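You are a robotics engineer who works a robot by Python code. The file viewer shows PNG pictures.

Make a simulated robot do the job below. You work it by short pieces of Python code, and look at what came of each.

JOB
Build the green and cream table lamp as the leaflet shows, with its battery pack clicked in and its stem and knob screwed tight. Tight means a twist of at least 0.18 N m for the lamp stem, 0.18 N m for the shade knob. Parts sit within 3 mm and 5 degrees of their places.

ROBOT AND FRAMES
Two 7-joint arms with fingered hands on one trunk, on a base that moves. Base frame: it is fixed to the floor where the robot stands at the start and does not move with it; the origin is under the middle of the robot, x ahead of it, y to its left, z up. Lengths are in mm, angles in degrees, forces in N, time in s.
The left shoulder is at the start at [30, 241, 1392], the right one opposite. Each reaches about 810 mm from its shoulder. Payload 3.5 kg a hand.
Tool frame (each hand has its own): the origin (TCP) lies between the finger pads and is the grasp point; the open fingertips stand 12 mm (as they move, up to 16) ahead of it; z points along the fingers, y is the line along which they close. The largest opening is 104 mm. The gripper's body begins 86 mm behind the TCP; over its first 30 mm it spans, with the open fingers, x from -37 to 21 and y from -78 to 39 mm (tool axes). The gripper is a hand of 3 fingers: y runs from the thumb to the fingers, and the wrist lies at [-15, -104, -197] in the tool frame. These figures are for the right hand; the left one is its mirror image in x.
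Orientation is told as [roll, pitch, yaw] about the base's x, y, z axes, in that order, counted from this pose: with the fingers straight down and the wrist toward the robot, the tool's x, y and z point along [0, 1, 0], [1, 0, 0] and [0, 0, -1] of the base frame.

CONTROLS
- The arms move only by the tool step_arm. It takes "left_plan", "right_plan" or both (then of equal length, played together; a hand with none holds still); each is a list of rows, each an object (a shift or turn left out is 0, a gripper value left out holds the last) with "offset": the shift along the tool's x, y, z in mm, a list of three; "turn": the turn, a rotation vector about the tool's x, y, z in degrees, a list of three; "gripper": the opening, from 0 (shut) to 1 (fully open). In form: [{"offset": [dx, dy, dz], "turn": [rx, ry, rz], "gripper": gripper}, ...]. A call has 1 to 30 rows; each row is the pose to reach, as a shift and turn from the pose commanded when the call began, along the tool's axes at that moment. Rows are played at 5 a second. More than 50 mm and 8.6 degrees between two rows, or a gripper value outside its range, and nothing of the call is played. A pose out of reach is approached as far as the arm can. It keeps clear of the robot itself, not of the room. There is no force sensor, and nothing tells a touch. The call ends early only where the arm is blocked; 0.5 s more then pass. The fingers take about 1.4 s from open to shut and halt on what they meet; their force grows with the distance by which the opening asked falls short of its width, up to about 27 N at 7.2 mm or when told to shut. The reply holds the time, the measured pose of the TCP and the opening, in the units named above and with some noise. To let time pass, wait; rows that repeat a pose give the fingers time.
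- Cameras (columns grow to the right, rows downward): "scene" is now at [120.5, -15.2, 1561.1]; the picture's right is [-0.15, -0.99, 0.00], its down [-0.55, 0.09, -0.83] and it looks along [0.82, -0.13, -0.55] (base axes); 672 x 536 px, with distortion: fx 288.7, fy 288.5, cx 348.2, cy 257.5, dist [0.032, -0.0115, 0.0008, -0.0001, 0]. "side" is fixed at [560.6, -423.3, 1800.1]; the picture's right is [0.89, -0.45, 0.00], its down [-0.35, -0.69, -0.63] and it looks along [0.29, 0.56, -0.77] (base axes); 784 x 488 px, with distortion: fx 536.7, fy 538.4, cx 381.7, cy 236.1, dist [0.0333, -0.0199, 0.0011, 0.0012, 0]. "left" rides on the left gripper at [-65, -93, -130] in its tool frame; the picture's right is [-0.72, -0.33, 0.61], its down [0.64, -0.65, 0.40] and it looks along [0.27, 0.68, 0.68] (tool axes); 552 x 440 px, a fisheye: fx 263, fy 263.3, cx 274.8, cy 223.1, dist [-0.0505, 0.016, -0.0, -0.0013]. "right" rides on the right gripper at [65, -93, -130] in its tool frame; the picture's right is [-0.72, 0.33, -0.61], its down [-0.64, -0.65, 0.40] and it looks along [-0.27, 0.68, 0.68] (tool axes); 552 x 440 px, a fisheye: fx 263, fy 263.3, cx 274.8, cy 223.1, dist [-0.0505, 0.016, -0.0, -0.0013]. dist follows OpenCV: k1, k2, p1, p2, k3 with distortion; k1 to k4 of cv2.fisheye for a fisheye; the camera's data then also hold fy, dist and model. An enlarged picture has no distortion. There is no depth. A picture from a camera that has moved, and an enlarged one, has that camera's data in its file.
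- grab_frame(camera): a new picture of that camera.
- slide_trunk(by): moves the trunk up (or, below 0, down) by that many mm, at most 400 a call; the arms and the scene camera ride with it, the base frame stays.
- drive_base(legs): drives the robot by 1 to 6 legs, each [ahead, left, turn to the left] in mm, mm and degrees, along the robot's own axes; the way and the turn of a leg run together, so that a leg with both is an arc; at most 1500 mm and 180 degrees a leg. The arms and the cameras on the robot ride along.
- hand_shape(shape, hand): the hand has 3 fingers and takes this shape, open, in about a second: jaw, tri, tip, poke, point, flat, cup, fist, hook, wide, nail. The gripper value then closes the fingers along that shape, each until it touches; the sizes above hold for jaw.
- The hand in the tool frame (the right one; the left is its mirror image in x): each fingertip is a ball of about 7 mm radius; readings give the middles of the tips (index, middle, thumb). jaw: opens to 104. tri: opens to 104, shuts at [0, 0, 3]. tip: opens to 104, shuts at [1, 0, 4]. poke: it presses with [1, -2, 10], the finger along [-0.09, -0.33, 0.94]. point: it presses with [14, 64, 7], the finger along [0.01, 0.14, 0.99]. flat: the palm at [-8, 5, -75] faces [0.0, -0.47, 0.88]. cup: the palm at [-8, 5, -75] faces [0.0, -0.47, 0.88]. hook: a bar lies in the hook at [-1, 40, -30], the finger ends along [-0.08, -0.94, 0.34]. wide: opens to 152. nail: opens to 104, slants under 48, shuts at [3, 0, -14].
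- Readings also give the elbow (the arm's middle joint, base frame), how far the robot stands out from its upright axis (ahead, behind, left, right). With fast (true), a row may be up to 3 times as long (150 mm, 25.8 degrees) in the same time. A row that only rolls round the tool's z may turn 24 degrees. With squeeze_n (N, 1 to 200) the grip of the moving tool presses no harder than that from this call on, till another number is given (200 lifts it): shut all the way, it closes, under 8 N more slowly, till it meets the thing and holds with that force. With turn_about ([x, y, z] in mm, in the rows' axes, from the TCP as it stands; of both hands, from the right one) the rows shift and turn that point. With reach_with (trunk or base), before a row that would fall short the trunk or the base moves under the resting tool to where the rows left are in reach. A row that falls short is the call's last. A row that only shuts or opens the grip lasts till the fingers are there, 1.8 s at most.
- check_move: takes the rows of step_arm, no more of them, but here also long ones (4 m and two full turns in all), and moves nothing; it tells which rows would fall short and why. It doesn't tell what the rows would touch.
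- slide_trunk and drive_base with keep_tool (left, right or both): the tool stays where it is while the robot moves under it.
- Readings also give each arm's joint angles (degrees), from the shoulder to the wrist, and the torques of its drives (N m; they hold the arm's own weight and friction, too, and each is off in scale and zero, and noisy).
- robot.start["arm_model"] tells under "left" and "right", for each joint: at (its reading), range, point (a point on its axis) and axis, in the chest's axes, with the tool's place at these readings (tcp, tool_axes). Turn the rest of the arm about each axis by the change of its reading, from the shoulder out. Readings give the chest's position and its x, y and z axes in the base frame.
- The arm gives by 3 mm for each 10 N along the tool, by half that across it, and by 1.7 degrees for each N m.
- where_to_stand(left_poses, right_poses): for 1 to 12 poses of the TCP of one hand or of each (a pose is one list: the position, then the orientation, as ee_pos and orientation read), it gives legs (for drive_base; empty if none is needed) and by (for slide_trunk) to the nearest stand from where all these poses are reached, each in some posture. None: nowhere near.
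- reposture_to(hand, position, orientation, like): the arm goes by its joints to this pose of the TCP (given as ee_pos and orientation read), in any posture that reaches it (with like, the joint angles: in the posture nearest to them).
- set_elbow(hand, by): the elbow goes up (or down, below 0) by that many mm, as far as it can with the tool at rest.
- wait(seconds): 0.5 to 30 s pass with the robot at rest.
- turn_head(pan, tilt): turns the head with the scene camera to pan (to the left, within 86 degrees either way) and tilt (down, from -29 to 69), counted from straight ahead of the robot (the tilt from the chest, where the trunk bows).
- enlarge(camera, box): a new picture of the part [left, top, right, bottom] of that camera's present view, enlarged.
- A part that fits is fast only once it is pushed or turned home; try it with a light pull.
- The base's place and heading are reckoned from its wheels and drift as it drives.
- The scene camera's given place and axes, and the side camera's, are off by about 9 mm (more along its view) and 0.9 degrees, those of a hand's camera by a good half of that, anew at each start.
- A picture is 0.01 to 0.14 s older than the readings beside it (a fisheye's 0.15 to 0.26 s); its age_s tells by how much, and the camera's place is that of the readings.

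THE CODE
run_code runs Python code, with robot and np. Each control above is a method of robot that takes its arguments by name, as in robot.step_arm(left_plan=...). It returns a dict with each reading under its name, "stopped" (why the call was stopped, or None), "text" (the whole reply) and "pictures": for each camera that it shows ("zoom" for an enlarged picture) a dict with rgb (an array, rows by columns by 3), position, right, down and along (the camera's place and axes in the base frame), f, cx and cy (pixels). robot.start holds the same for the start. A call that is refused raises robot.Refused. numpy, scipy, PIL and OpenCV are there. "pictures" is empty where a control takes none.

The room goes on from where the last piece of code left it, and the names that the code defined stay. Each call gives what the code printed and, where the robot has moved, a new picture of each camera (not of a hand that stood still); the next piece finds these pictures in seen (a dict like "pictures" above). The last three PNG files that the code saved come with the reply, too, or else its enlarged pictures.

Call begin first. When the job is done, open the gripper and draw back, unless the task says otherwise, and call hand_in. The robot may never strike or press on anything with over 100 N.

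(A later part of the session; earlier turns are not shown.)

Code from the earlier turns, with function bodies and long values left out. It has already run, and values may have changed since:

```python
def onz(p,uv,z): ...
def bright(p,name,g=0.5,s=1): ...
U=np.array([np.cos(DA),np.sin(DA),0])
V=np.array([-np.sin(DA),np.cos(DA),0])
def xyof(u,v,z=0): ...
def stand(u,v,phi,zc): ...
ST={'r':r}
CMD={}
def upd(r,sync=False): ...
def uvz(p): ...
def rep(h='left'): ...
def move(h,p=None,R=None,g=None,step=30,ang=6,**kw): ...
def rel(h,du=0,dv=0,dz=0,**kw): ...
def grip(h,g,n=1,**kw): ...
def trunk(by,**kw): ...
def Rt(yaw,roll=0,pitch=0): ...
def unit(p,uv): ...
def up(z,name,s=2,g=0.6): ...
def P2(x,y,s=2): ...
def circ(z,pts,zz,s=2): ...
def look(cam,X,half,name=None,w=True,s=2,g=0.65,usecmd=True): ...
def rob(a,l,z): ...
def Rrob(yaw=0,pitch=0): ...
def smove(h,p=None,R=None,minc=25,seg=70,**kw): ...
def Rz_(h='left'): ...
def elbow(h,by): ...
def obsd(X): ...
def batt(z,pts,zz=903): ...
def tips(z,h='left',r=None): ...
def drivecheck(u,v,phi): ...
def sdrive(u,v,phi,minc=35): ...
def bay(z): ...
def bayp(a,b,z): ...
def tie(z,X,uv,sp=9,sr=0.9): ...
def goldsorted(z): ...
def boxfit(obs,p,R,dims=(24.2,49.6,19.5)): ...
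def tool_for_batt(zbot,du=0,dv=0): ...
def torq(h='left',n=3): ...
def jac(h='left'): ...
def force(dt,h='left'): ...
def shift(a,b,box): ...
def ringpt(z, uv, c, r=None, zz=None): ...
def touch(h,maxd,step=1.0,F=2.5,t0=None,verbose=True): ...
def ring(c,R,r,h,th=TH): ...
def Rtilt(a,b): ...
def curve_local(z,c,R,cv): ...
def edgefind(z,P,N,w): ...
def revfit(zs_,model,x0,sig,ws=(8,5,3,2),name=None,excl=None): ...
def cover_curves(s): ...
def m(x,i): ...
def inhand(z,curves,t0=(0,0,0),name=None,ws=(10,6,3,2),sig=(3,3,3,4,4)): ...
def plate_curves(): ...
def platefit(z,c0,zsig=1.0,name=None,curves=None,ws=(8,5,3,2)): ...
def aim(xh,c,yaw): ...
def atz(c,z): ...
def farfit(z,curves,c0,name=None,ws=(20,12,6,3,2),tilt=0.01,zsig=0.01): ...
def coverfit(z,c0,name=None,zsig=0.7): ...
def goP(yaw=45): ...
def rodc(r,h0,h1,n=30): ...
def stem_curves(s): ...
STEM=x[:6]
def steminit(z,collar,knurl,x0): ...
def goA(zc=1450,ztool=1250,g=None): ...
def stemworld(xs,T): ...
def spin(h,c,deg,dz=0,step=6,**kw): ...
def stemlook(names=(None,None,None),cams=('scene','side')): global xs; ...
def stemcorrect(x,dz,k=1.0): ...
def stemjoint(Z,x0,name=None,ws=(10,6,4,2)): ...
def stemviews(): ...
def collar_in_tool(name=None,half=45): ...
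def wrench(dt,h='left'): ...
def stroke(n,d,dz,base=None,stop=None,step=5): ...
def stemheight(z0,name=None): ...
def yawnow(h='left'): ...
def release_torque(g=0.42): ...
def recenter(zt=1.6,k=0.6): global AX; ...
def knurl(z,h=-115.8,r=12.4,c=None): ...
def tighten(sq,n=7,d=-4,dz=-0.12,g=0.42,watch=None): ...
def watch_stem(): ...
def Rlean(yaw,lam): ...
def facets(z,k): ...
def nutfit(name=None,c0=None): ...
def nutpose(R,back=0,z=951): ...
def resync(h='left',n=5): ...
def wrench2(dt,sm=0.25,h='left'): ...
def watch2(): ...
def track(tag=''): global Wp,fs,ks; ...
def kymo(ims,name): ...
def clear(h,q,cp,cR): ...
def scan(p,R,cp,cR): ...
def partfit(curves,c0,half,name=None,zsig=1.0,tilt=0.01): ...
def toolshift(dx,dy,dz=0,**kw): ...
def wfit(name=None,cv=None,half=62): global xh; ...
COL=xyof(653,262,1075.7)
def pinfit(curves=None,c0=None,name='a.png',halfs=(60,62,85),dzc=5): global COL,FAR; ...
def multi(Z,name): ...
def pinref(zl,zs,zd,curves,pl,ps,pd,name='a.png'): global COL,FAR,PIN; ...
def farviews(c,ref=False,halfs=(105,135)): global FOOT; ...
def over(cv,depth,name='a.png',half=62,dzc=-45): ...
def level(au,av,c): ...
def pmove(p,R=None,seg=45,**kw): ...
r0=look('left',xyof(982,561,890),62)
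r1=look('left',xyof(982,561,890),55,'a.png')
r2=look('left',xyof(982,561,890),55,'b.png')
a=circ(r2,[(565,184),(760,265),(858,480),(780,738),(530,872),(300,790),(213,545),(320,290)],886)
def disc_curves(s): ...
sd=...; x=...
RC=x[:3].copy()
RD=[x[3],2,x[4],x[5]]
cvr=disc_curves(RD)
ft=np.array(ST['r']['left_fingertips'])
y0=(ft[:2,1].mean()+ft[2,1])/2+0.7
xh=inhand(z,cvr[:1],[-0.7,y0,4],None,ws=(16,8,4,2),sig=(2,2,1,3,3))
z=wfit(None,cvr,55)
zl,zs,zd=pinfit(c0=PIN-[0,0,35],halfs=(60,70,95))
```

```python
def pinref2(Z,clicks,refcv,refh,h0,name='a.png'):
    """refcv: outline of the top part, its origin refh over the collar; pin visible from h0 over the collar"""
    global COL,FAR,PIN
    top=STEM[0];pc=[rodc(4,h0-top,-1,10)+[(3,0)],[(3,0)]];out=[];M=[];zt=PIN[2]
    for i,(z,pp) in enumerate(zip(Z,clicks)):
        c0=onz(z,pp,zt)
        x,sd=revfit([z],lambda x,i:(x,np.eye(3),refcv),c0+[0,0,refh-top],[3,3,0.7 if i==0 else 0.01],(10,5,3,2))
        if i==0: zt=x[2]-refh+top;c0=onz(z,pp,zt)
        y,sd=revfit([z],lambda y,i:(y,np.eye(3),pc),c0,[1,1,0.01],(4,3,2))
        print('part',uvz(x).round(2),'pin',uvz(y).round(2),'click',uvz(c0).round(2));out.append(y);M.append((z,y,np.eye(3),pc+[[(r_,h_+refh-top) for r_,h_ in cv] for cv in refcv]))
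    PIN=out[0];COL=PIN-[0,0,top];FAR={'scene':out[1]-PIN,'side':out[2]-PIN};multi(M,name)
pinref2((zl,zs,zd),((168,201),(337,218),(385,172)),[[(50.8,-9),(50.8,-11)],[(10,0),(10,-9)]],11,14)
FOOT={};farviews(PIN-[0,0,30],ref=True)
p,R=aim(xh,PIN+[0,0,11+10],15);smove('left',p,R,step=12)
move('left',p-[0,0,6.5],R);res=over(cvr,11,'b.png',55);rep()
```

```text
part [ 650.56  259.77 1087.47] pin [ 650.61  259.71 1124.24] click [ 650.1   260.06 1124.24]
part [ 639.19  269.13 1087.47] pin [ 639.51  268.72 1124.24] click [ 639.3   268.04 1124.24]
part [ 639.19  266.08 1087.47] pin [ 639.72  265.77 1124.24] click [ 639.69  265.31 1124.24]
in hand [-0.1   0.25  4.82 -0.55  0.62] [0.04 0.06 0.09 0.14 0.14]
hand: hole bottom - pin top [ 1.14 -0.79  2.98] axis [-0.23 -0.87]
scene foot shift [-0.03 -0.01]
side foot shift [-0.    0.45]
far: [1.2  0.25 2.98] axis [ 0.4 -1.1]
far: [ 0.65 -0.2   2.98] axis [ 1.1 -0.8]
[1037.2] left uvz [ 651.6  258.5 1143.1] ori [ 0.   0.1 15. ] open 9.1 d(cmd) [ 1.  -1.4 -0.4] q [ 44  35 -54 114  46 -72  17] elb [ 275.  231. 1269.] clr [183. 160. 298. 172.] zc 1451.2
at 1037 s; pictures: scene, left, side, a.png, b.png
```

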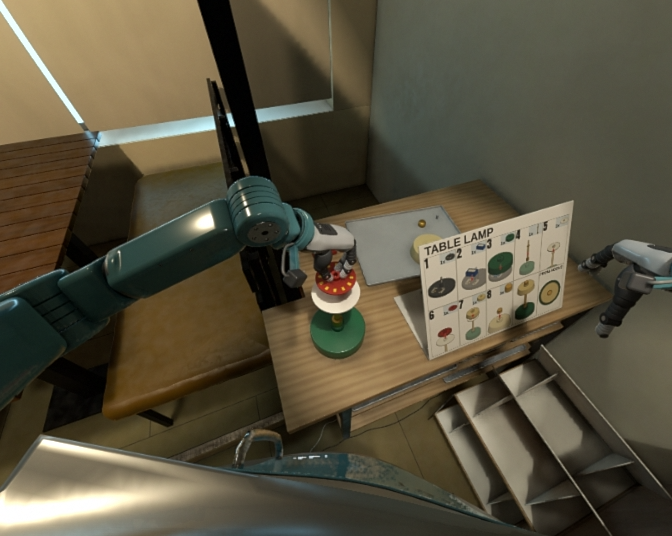

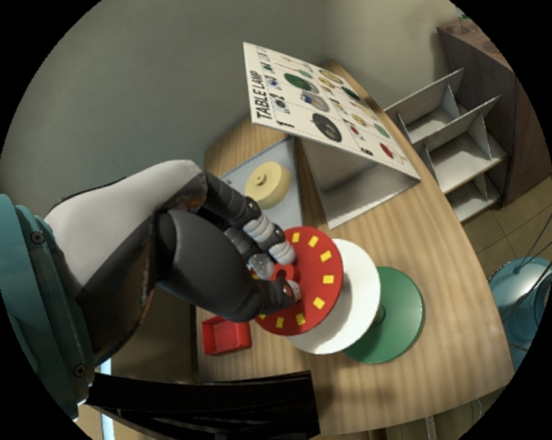

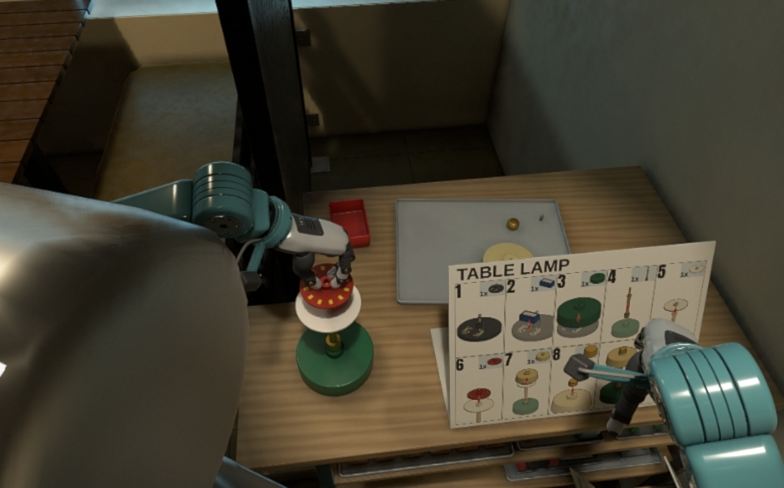

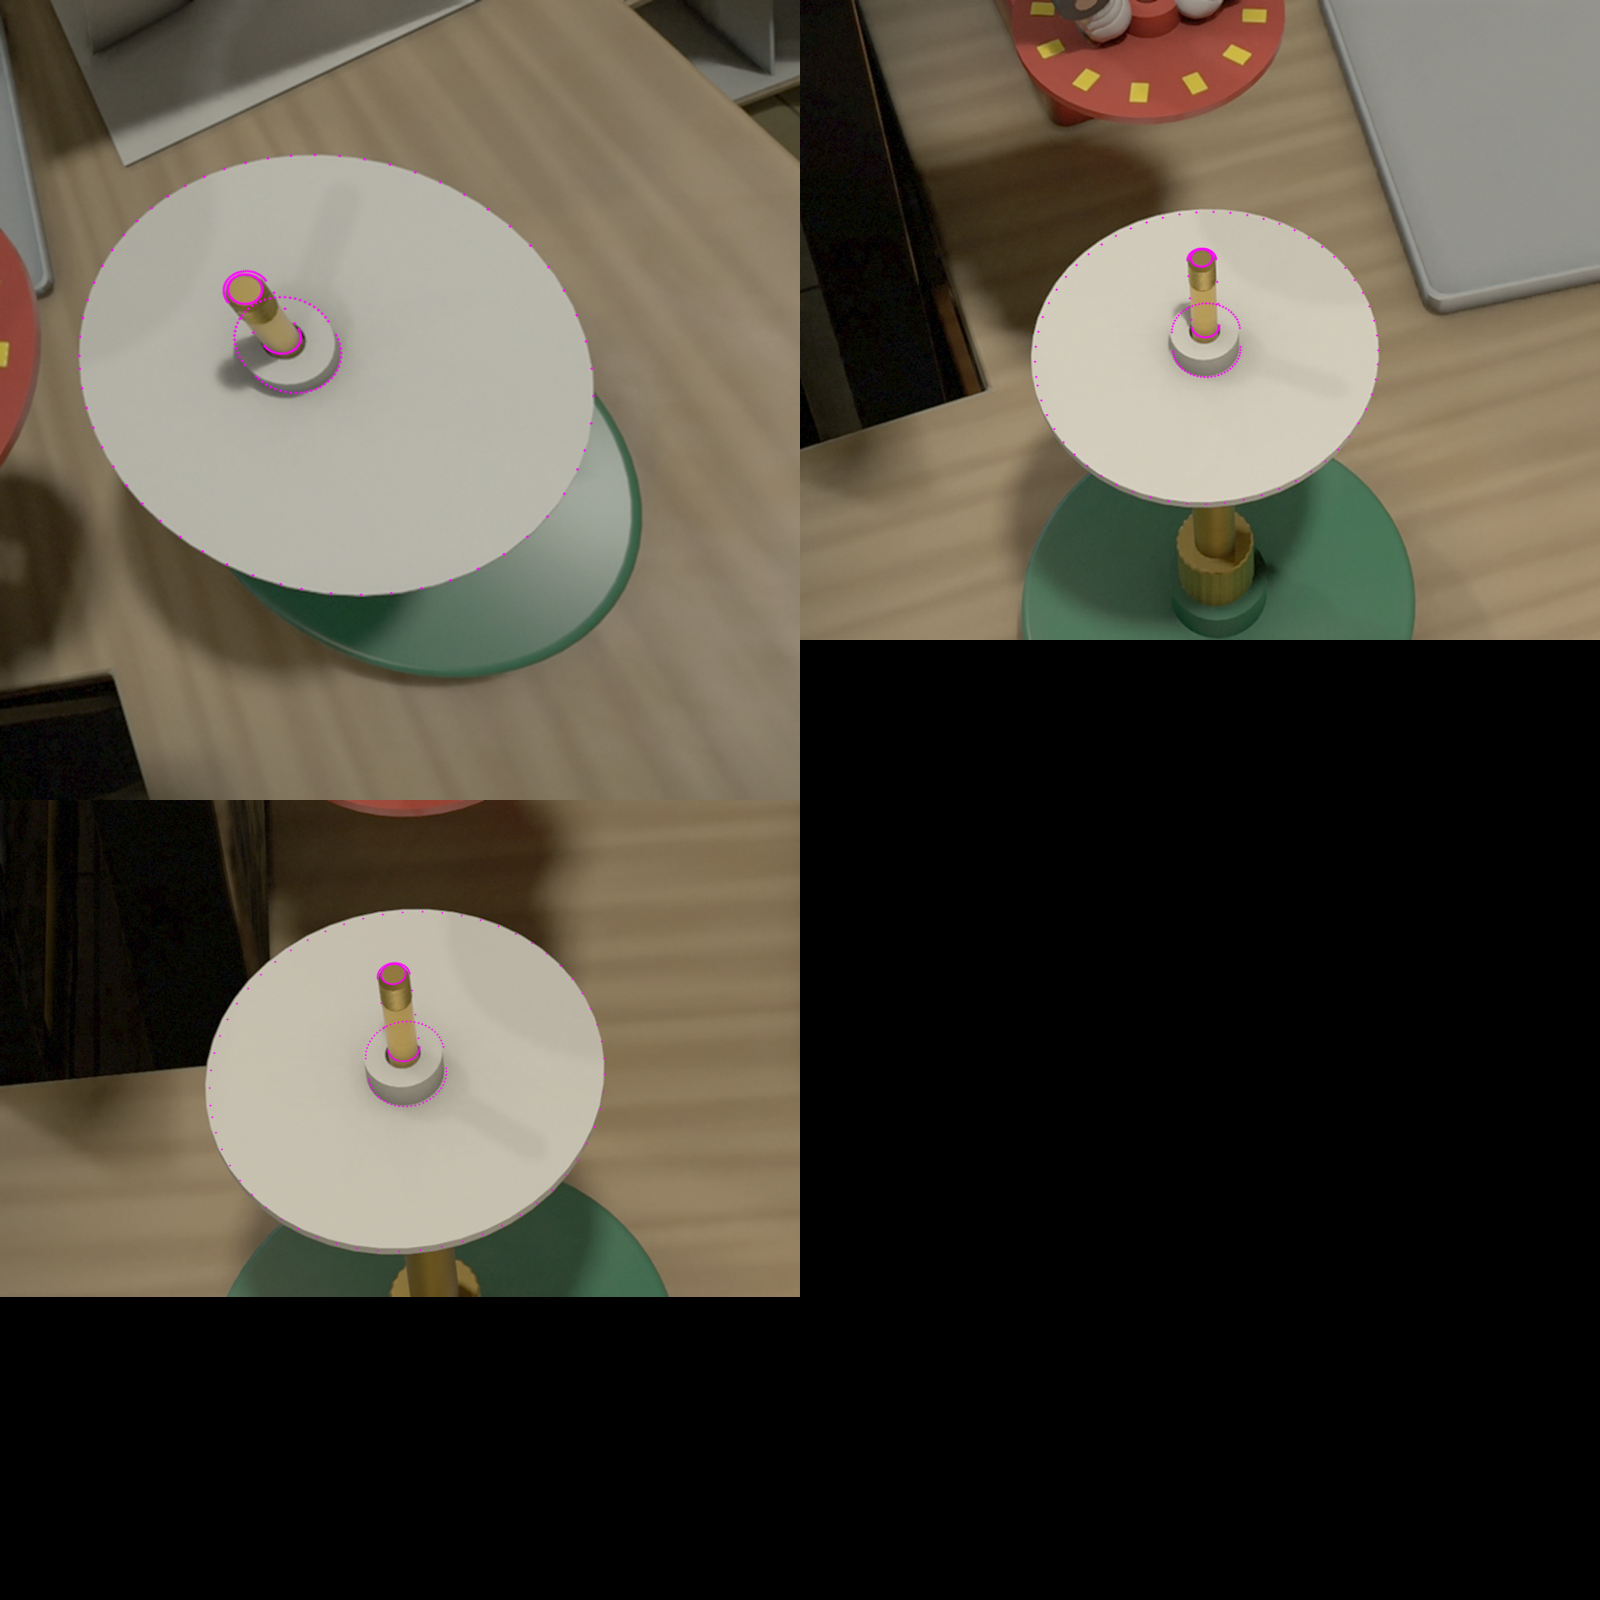

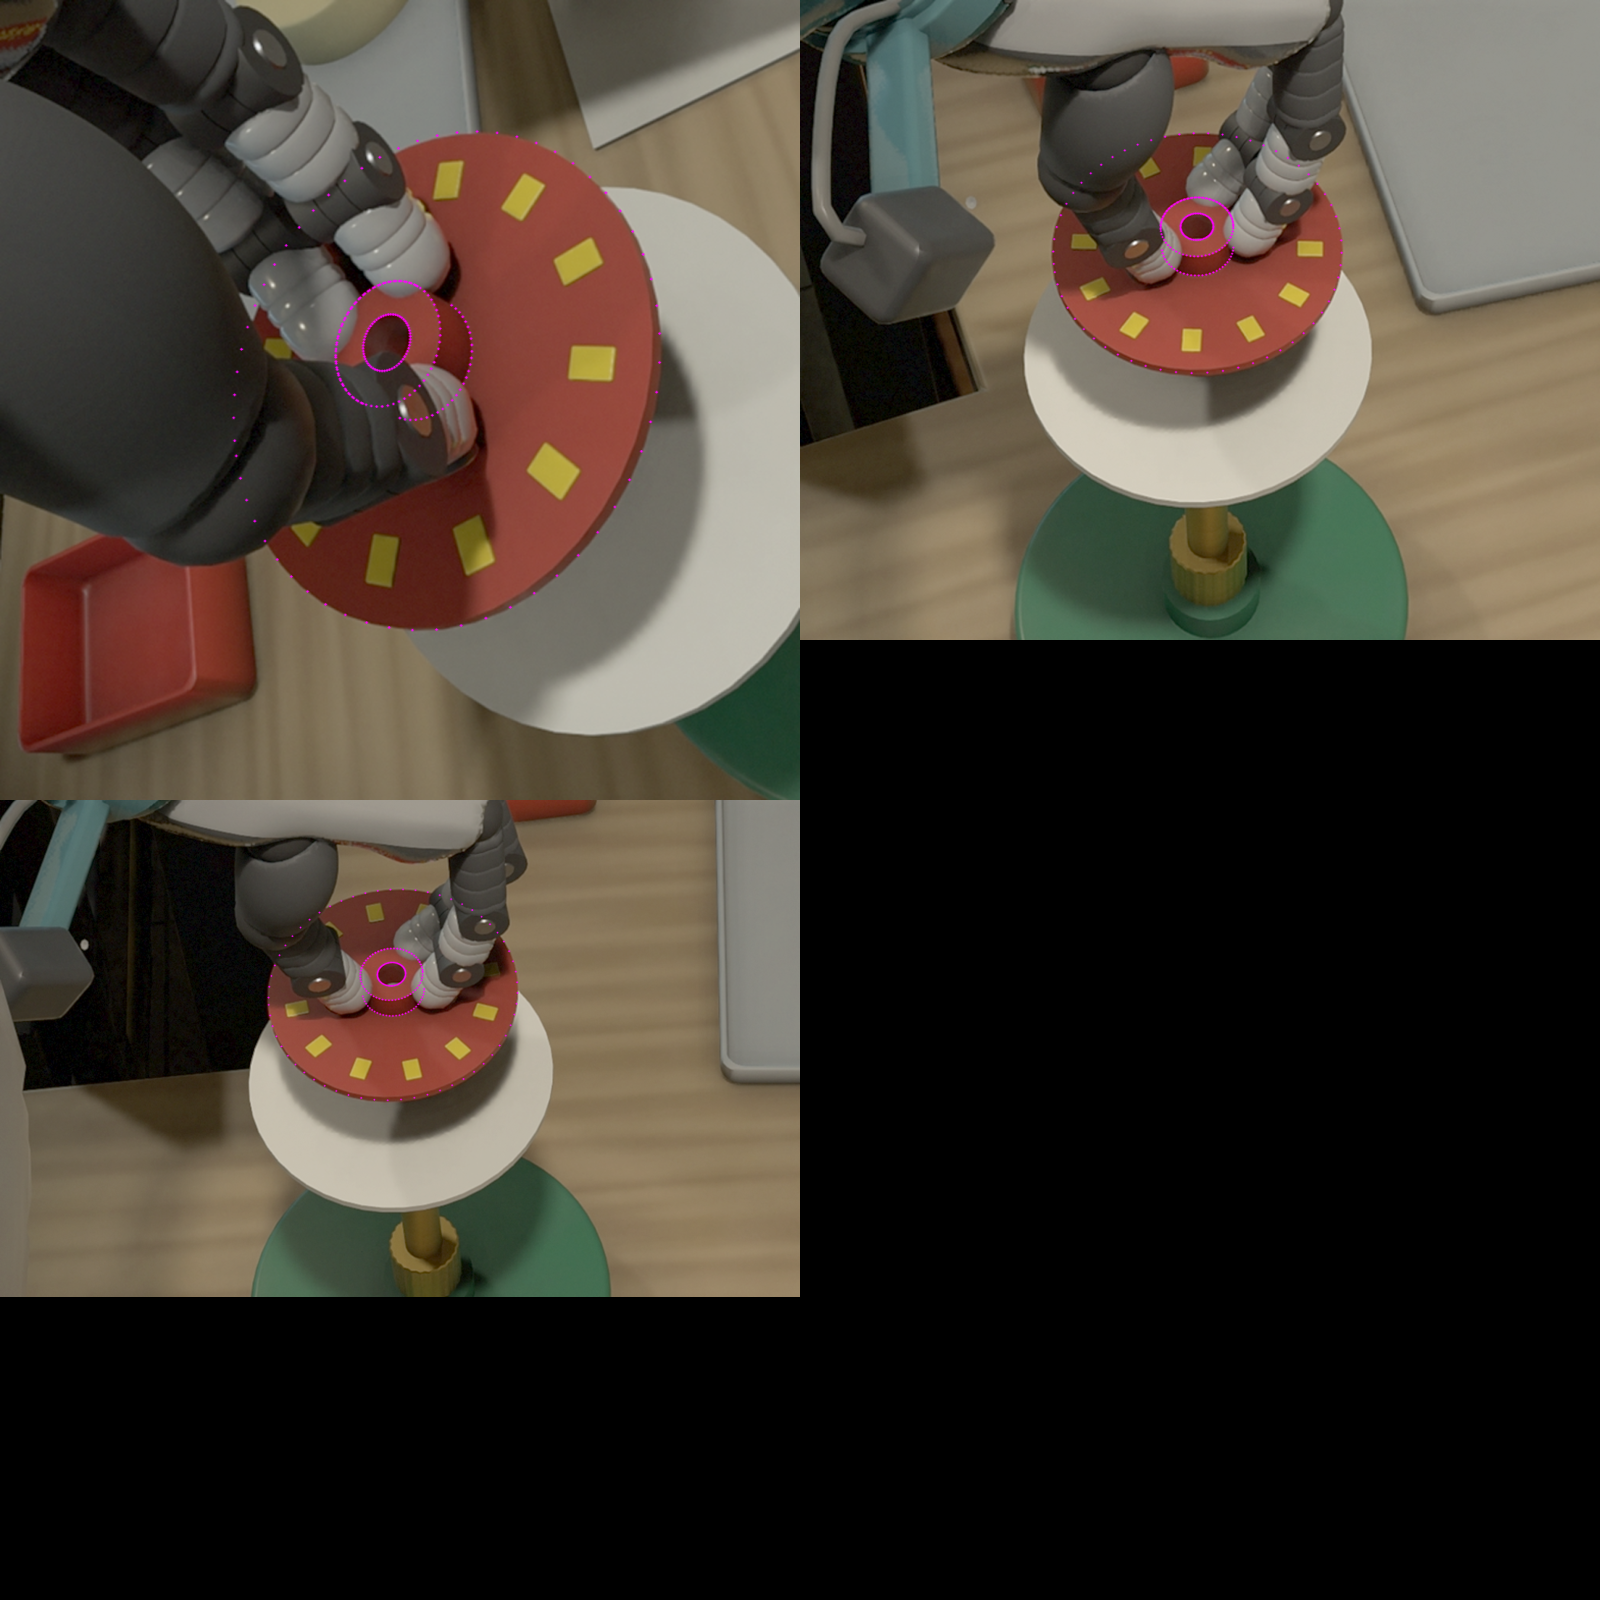

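```python
rel('left',du=-0.9,dv=0.05,dz=-1.0);res=over(cvr,11,None,55)
if np.linalg.norm(res.mean(0)[:2])<0.9:
    if not touch('left',9,step=1.0,F=1.5):
        res=over(cvr,11,'a.png',55)
```

```text
in hand [-0.12  0.27  4.83 -0.67  0.79] [0.04 0.05 0.09 0.14 0.14]
hand: hole bottom - pin top [ 0.31 -0.1   2.19] axis [-0.26 -1.06]
scene foot shift [-0.01  0.02]
side foot shift [0.05 0.12]
far: [1.04 0.04 2.19] axis [ 0.6 -1.2]
far: [ 0.6  -0.11  2.19] axis [ 1.  -0.8]
   1141.5 [ 651.2  258.5 1140. ] [ 0.2  0.1 -0.3]
   1140.5 [ 651.2  258.5 1140.1] [-0.   0.1 -0. ]
   1139.5 [ 651.2  259.2 1139.8] [-0.   0.1  0. ]
   1138.5 [ 651.6  258.7 1138.1] [-0.2  0.2  0.2]
   1137.5 [ 651.5  259.3 1136.2] [ 0.2  0.5 -0.1]
   1136.5 [ 651.4  260.2 1135.9] [0.1 0.1 0. ]
   1135.5 [ 651.4  259.4 1135.9] [-0.3  0.5  0.2]
   1134.5 [ 651.8  259.8 1135.2] [-0.   0.1 -0. ]
   1133.5 [ 652.2  258.9 1133.7] [ 0.1  0.2 -0.2]
in hand [ 0.21 -0.26  4.68 -0.57  0.9 ] [0.04 0.05 0.08 0.15 0.12]
hand: hole bottom - pin top [ 0.25  0.23 -6.72] axis [-0.13 -1.19]
scene foot shift [-0.03  0.04]
side foot shift [-0.1  0.4]
far: [ 0.31  0.72 -6.71] axis [ 0.7 -2.1]
far: [-0.02  0.13 -6.72] axis [ 1.2 -0.8]
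at 1048 s; pictures: scene, left, side, a.png
```

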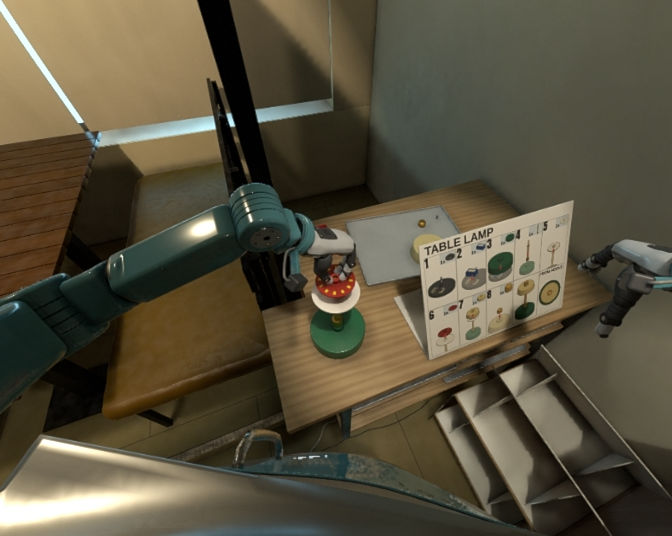

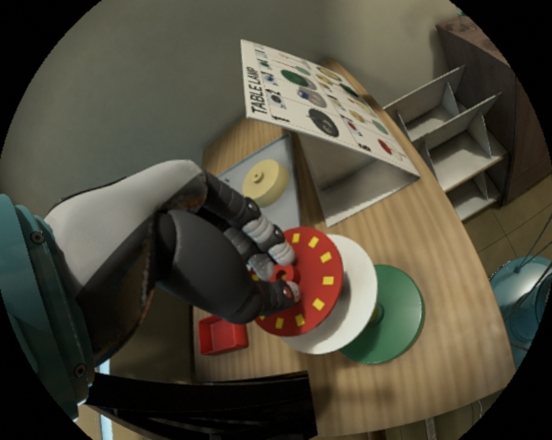

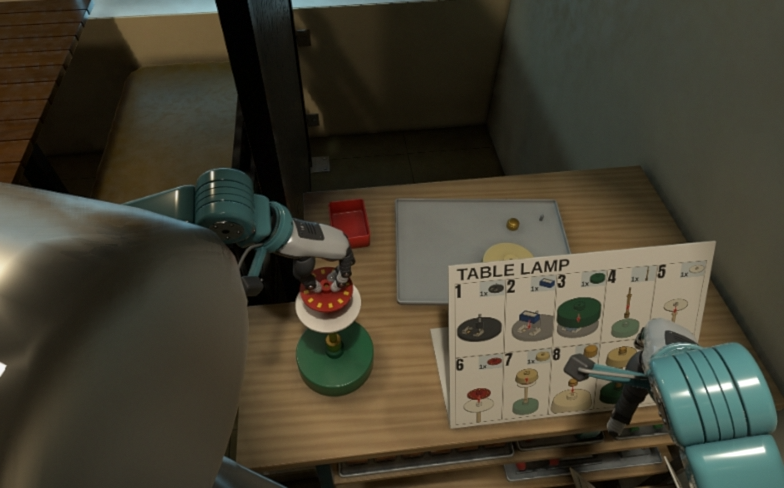

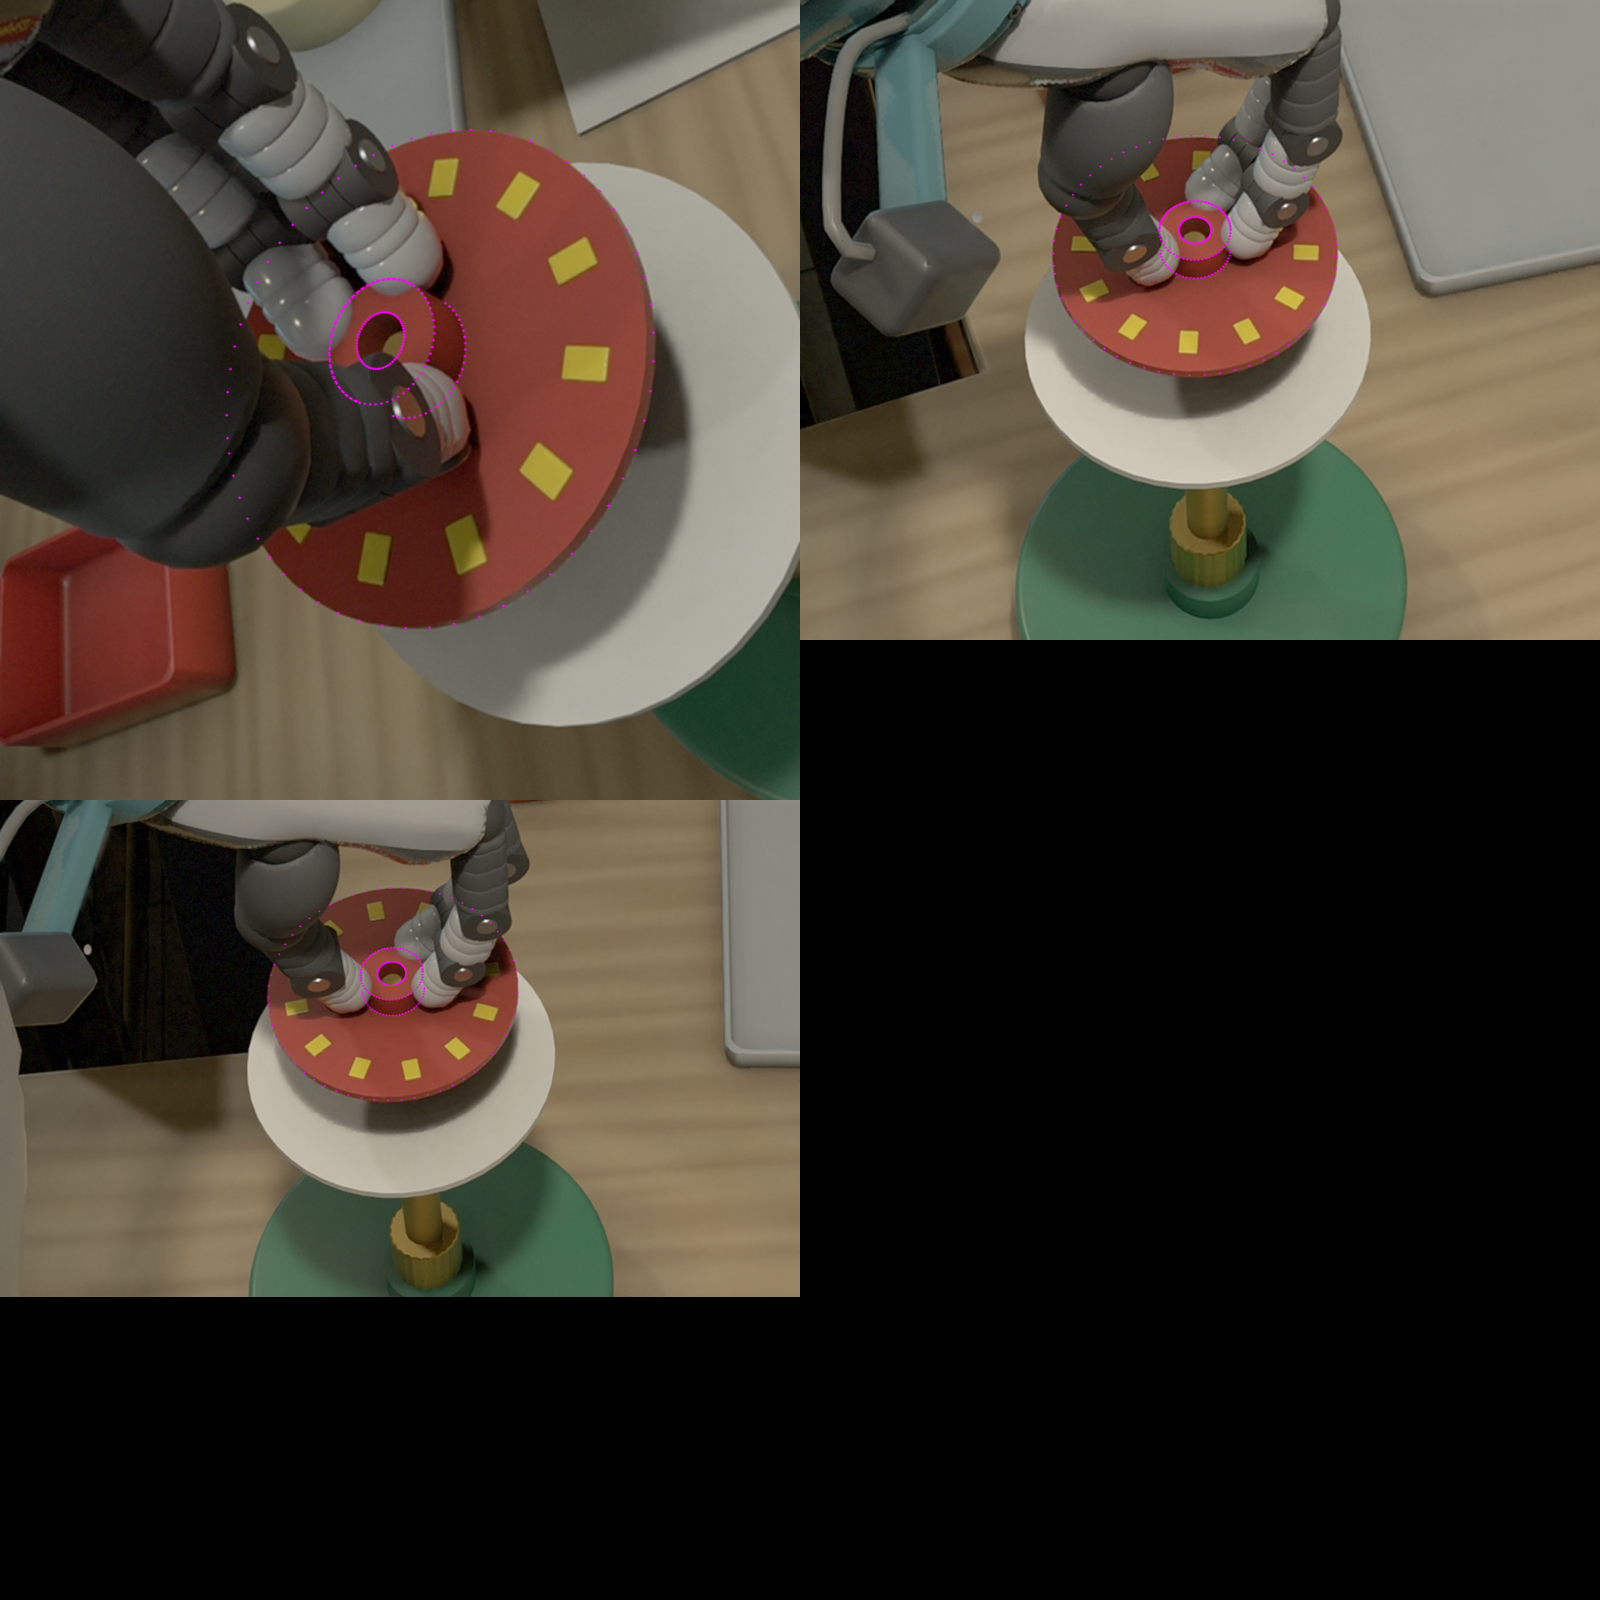

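```python
ok=True
for k in range(2):
    if touch('left',12,step=3,F=2.5,verbose=False): print('stopped');ok=False;break
if ok: print(touch('left',9,step=0.8,F=2.0))
res=over(cvr,11,None,55,dzc=-20);rep()
if res[0][2]<-35:
    rel('left',dz=1.6);grip('left',0.36,1)
    move('left',CMD['left'][0]+[0,0,12],step=6);move('left',atz(CMD['left'][0],1170),step=15)
    z=look('left',atz(PIN,1090),70);x,sd=revfit([z],lambda x,i:(x[:3],Rtilt(x[3],x[4]),cvr[:2]+cvr[3:]),list(atz(PIN,1098.5))+[0,0],[2,2,1,2,2],(8,4,2),'a.png');print('red hub top',uvz(x[:3]),x[3:])
    zs=look('scene',atz(PIN,1080)+FAR['scene'],70,w=False,name='b.png',s=1)
for yaw in (10,25,40):
    print('shade',yaw,end='');scan(xyof(1015,414,932),Rt(yaw),*stand(731,-140,18,1370))
```

```text
1108.7 [ 652.2  259.3 1108.8] [-0.1 -0.   0. ]
   1107.9 [ 651.4  259.4 1106.9] [0.1 0.1 0. ]
   1107.1 [ 652.5  259.5 1106.4] [-0.2  0.   0.1]
   1106.3 [ 652.5  259.5 1106.5] [ 0.1  0.  -0.1]
   1105.5 [ 650.8  259.3 1105.5] [ 0.2  0.  -0.1]
   1104.7 [ 650.6  260.2 1104.5] [ 0.1  0.2 -0.2]
   1103.9 [ 651.4  259.6 1103.9] [-0.1 -0.   0.1]
   1103.1 [ 651.4  259.6 1103.2] [-0.2  0.   1.2]
   1102.3 [ 651.9  259.1 1102.1] [-0.7  0.5  2.9]
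True
in hand [ 0.47 -0.15  4.75 -0.55  0.58] [0.05 0.07 0.1  0.14 0.12]
hand: hole bottom - pin top [  0.28   0.5  -37.48] axis [-0.19 -0.87]
scene foot shift [-0.04 -0.11]
side foot shift [-0.05  0.52]
far: [  0.4    1.42 -37.48] axis [-0.3 -1.1]
far: [ -0.47   0.86 -37.48] axis [ 0.4 -0.8]
[1067.0] left uvz [ 651.9  259.1 1102.1] ori [ 0.1  0.2 15. ] open 10.1 d(cmd) [ 2.2 -0.8 -0.2] q [ 40  34 -56 110  43 -67  15] elb [ 271.  220. 1256.] clr [183. 149. 258. 134.] zc 1451.2  
red hub top [ 651.04  260.28 1097.3 ] [ 0.13 -0.09]
shade 10    0: e0 z1241 [77. 69. 72.] | 25: e0 z1307 [ 88.  69. 127.] | 50: e0 z1353 [129.  69. 158.] | 75: e0 z1353 [129.  69. 158.] [  95.   65. -147.   90.    4.   -9.  101.]
shade 25    0: e0 z1241 [78. 54. 70.] | 25: e0 z1309 [ 93.  54. 125.] | 50: e0 z1355 [135.  54. 155.] | 75: e0 z1354 [135.  54. 155.] [  95.   64. -147.   94.   11.  -23.  107.]
shade 40    0: e0 z1241 [85. 35. 71.] | 25: e0 z1309 [105.  35. 128.] | 50: e0 z1355 [150.  35. 158.] | 75: e0 z1355 [150.  35. 158.] [  95.   61. -147.   97.   18.  -36.  116.]
at 1072 s; pictures: scene, left, side, a.png, b.png
```

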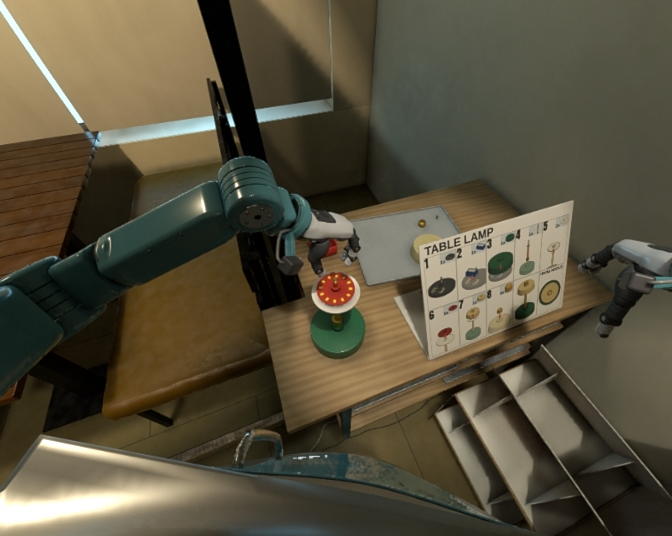

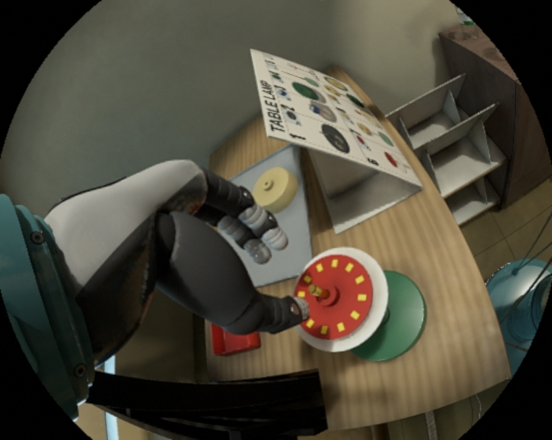

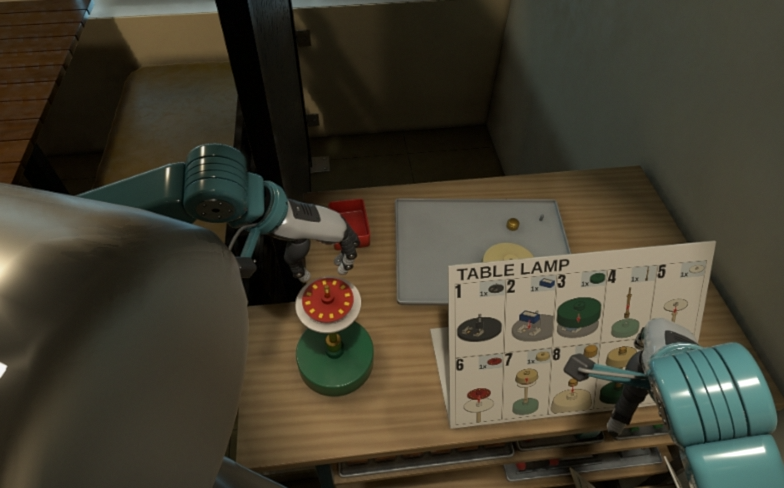

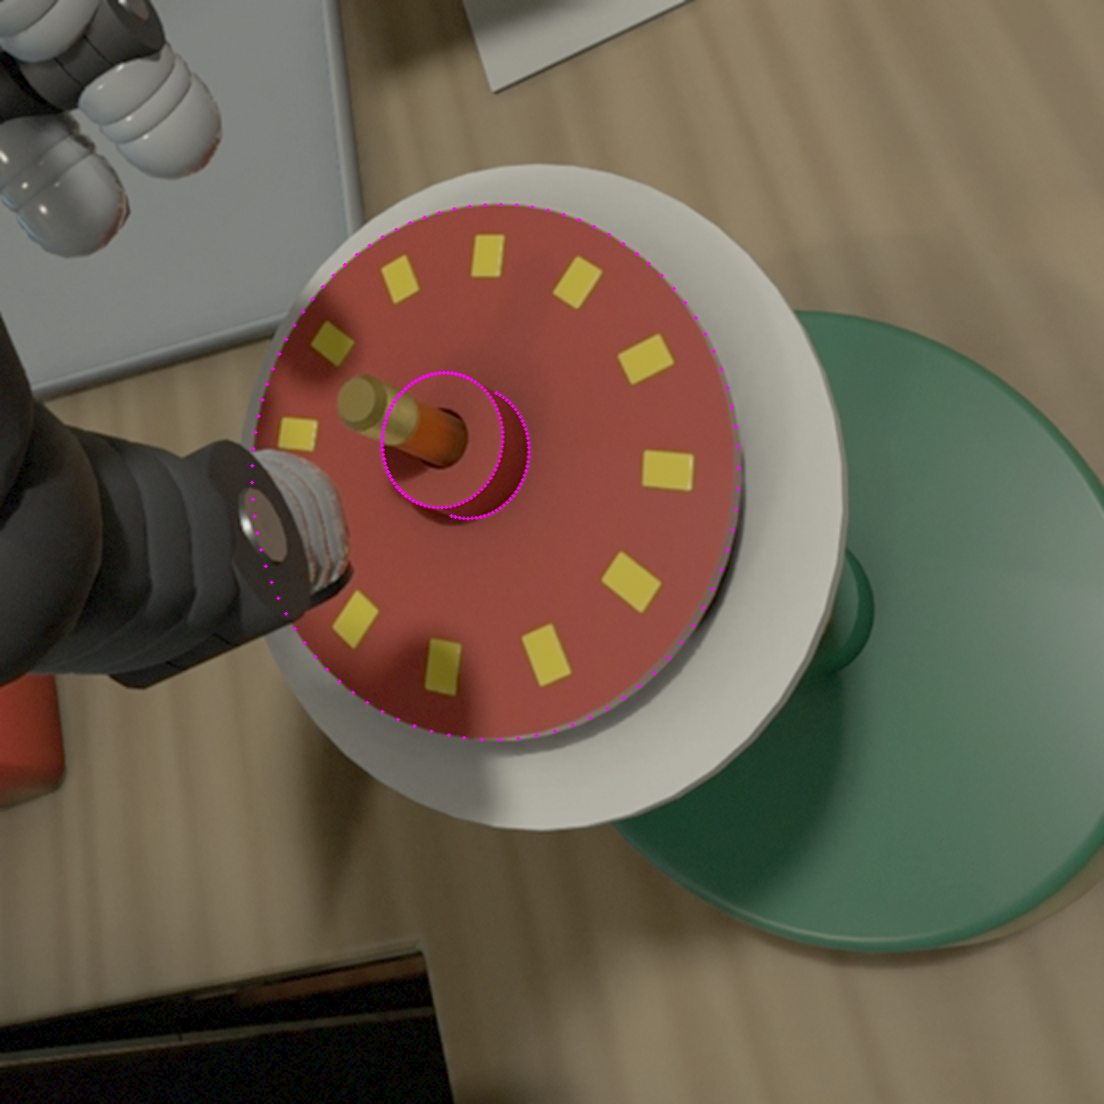

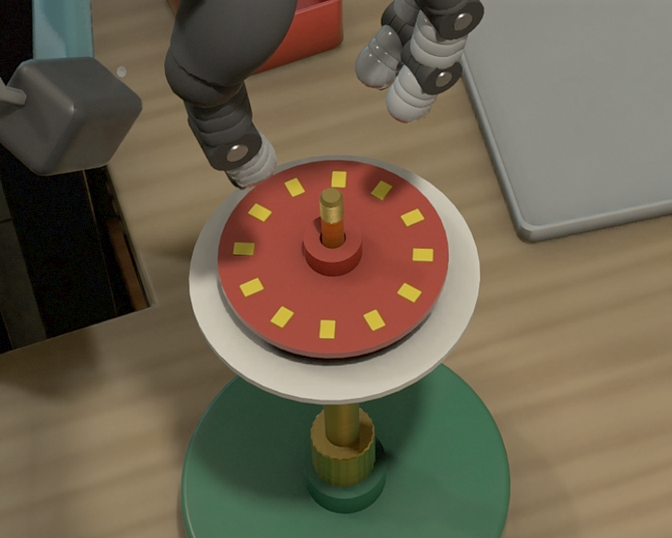

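```python
goP(45)
smove('left',xyof(1020,510,1200),Rt(40));trunk(-80);rep()
pmove(xyof(1060,490,1040),Rt(25),g=0.65)
s0=look('left',xyof(1015,414,910),85,'a.png')
pmove(xyof(1030,460,990),Rt(20))
s1=look('left',xyof(1015,414,910),85,'b.png')
pmove(xyof(1005,430,965),Rt(20))
s2=look('left',xyof(1015,414,910),80,'c.png')
```

```text
trunk [423.9, -321.1, 1449.7] None []
[1075.6] left uvz [ 504.5  358.7 1250. ] ori [-0.1 -0.6 60.1] open 35.5 d(cmd) [-0.3 -0.4  0. ] q [ 42  51 -31 127  45 -96  48] elb [ 194.  233. 1316.] clr [ 90. 339. 405. 311.] zc 1449.7  ["left joints allow a turn about the tool's z of: [220.0, -130.0]"]
base [ 620.   -155.76] 45.2 None []
base [ 737.09 -145.19] 30.0 None []
base [ 731.18 -148.21] 18.1 None []
[1085.1] left uvz [ 987.1  490.4 1229.4] ori [ 0.  -0.2 45. ] open 35.5 d(cmd) [0. 0. 0.] q [ 17  80 -13 104  56 -69  46] elb [ 624.  387. 1402.] clr [ 48. 208. 385. 229.] zc 1450.1  
trunk [643.0, -396.7, 1371.2] None []
[1087.7] left uvz [1019.9  509.4 1122.3] ori [-0.2  0.1 40.2] open 35.5 d(cmd) [0. 0. 0.] q [ 23  67 -10  94  51 -71  31] elb [ 667.  376. 1266.] clr [ 78. 136. 278.  98.] zc 1371.2  
[1090.9] left uvz [1060.   489.9 1038.4] ori [ 0.5  0.  24.9] open 70.6 d(cmd) [ 0.  -0.1 -1.6] q [ 26  57 -18  83  52 -59  11] elb [ 700.  361. 1224.] clr [113.  91. 193.  57.] zc 1369.9  ["left joints allow a turn about the tool's z of: [60.0, -120.0]"]
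[1092.3] left uvz [1060.3  490.3 1038.3] ori [ 0.4 -0.1 25.1] open 70.6 d(cmd) [ 0.3  0.3 -1.7] q [ 36  66 -39  82  59 -50  19] elb [ 696.  381. 1271.] clr [ 97.  91. 193. 102.] zc 1369.7  
[1093.9] left uvz [1029.5  461.9  989. ] ori [ 0.  -0.1 20. ] open 70.6 d(cmd) [-0.5  1.9 -1. ] q [ 26  70 -40  88  59 -39  20] elb [ 663.  376. 1269.] clr [ 77.  72. 144.  98.] zc 1369.7  ["left joints allow a turn about the tool's z of: [70.0, -140.0]"]
[1095.5] left uvz [1003.6  431.2  963.6] ori [ 0.1 -0.2 20. ] open 70.6 d(cmd) [-1.4  1.2 -1.4] q [ 17  72 -40  95  49 -35  32] elb [ 645.  380. 1272.] clr [ 65.  57. 119.  95.] zc 1369.7  ["left joints allow a turn about the tool's z of: [10.0, -170.0]"]
at 1096 s; pictures: scene, right, left, side, a.png, b.png, c.png
```

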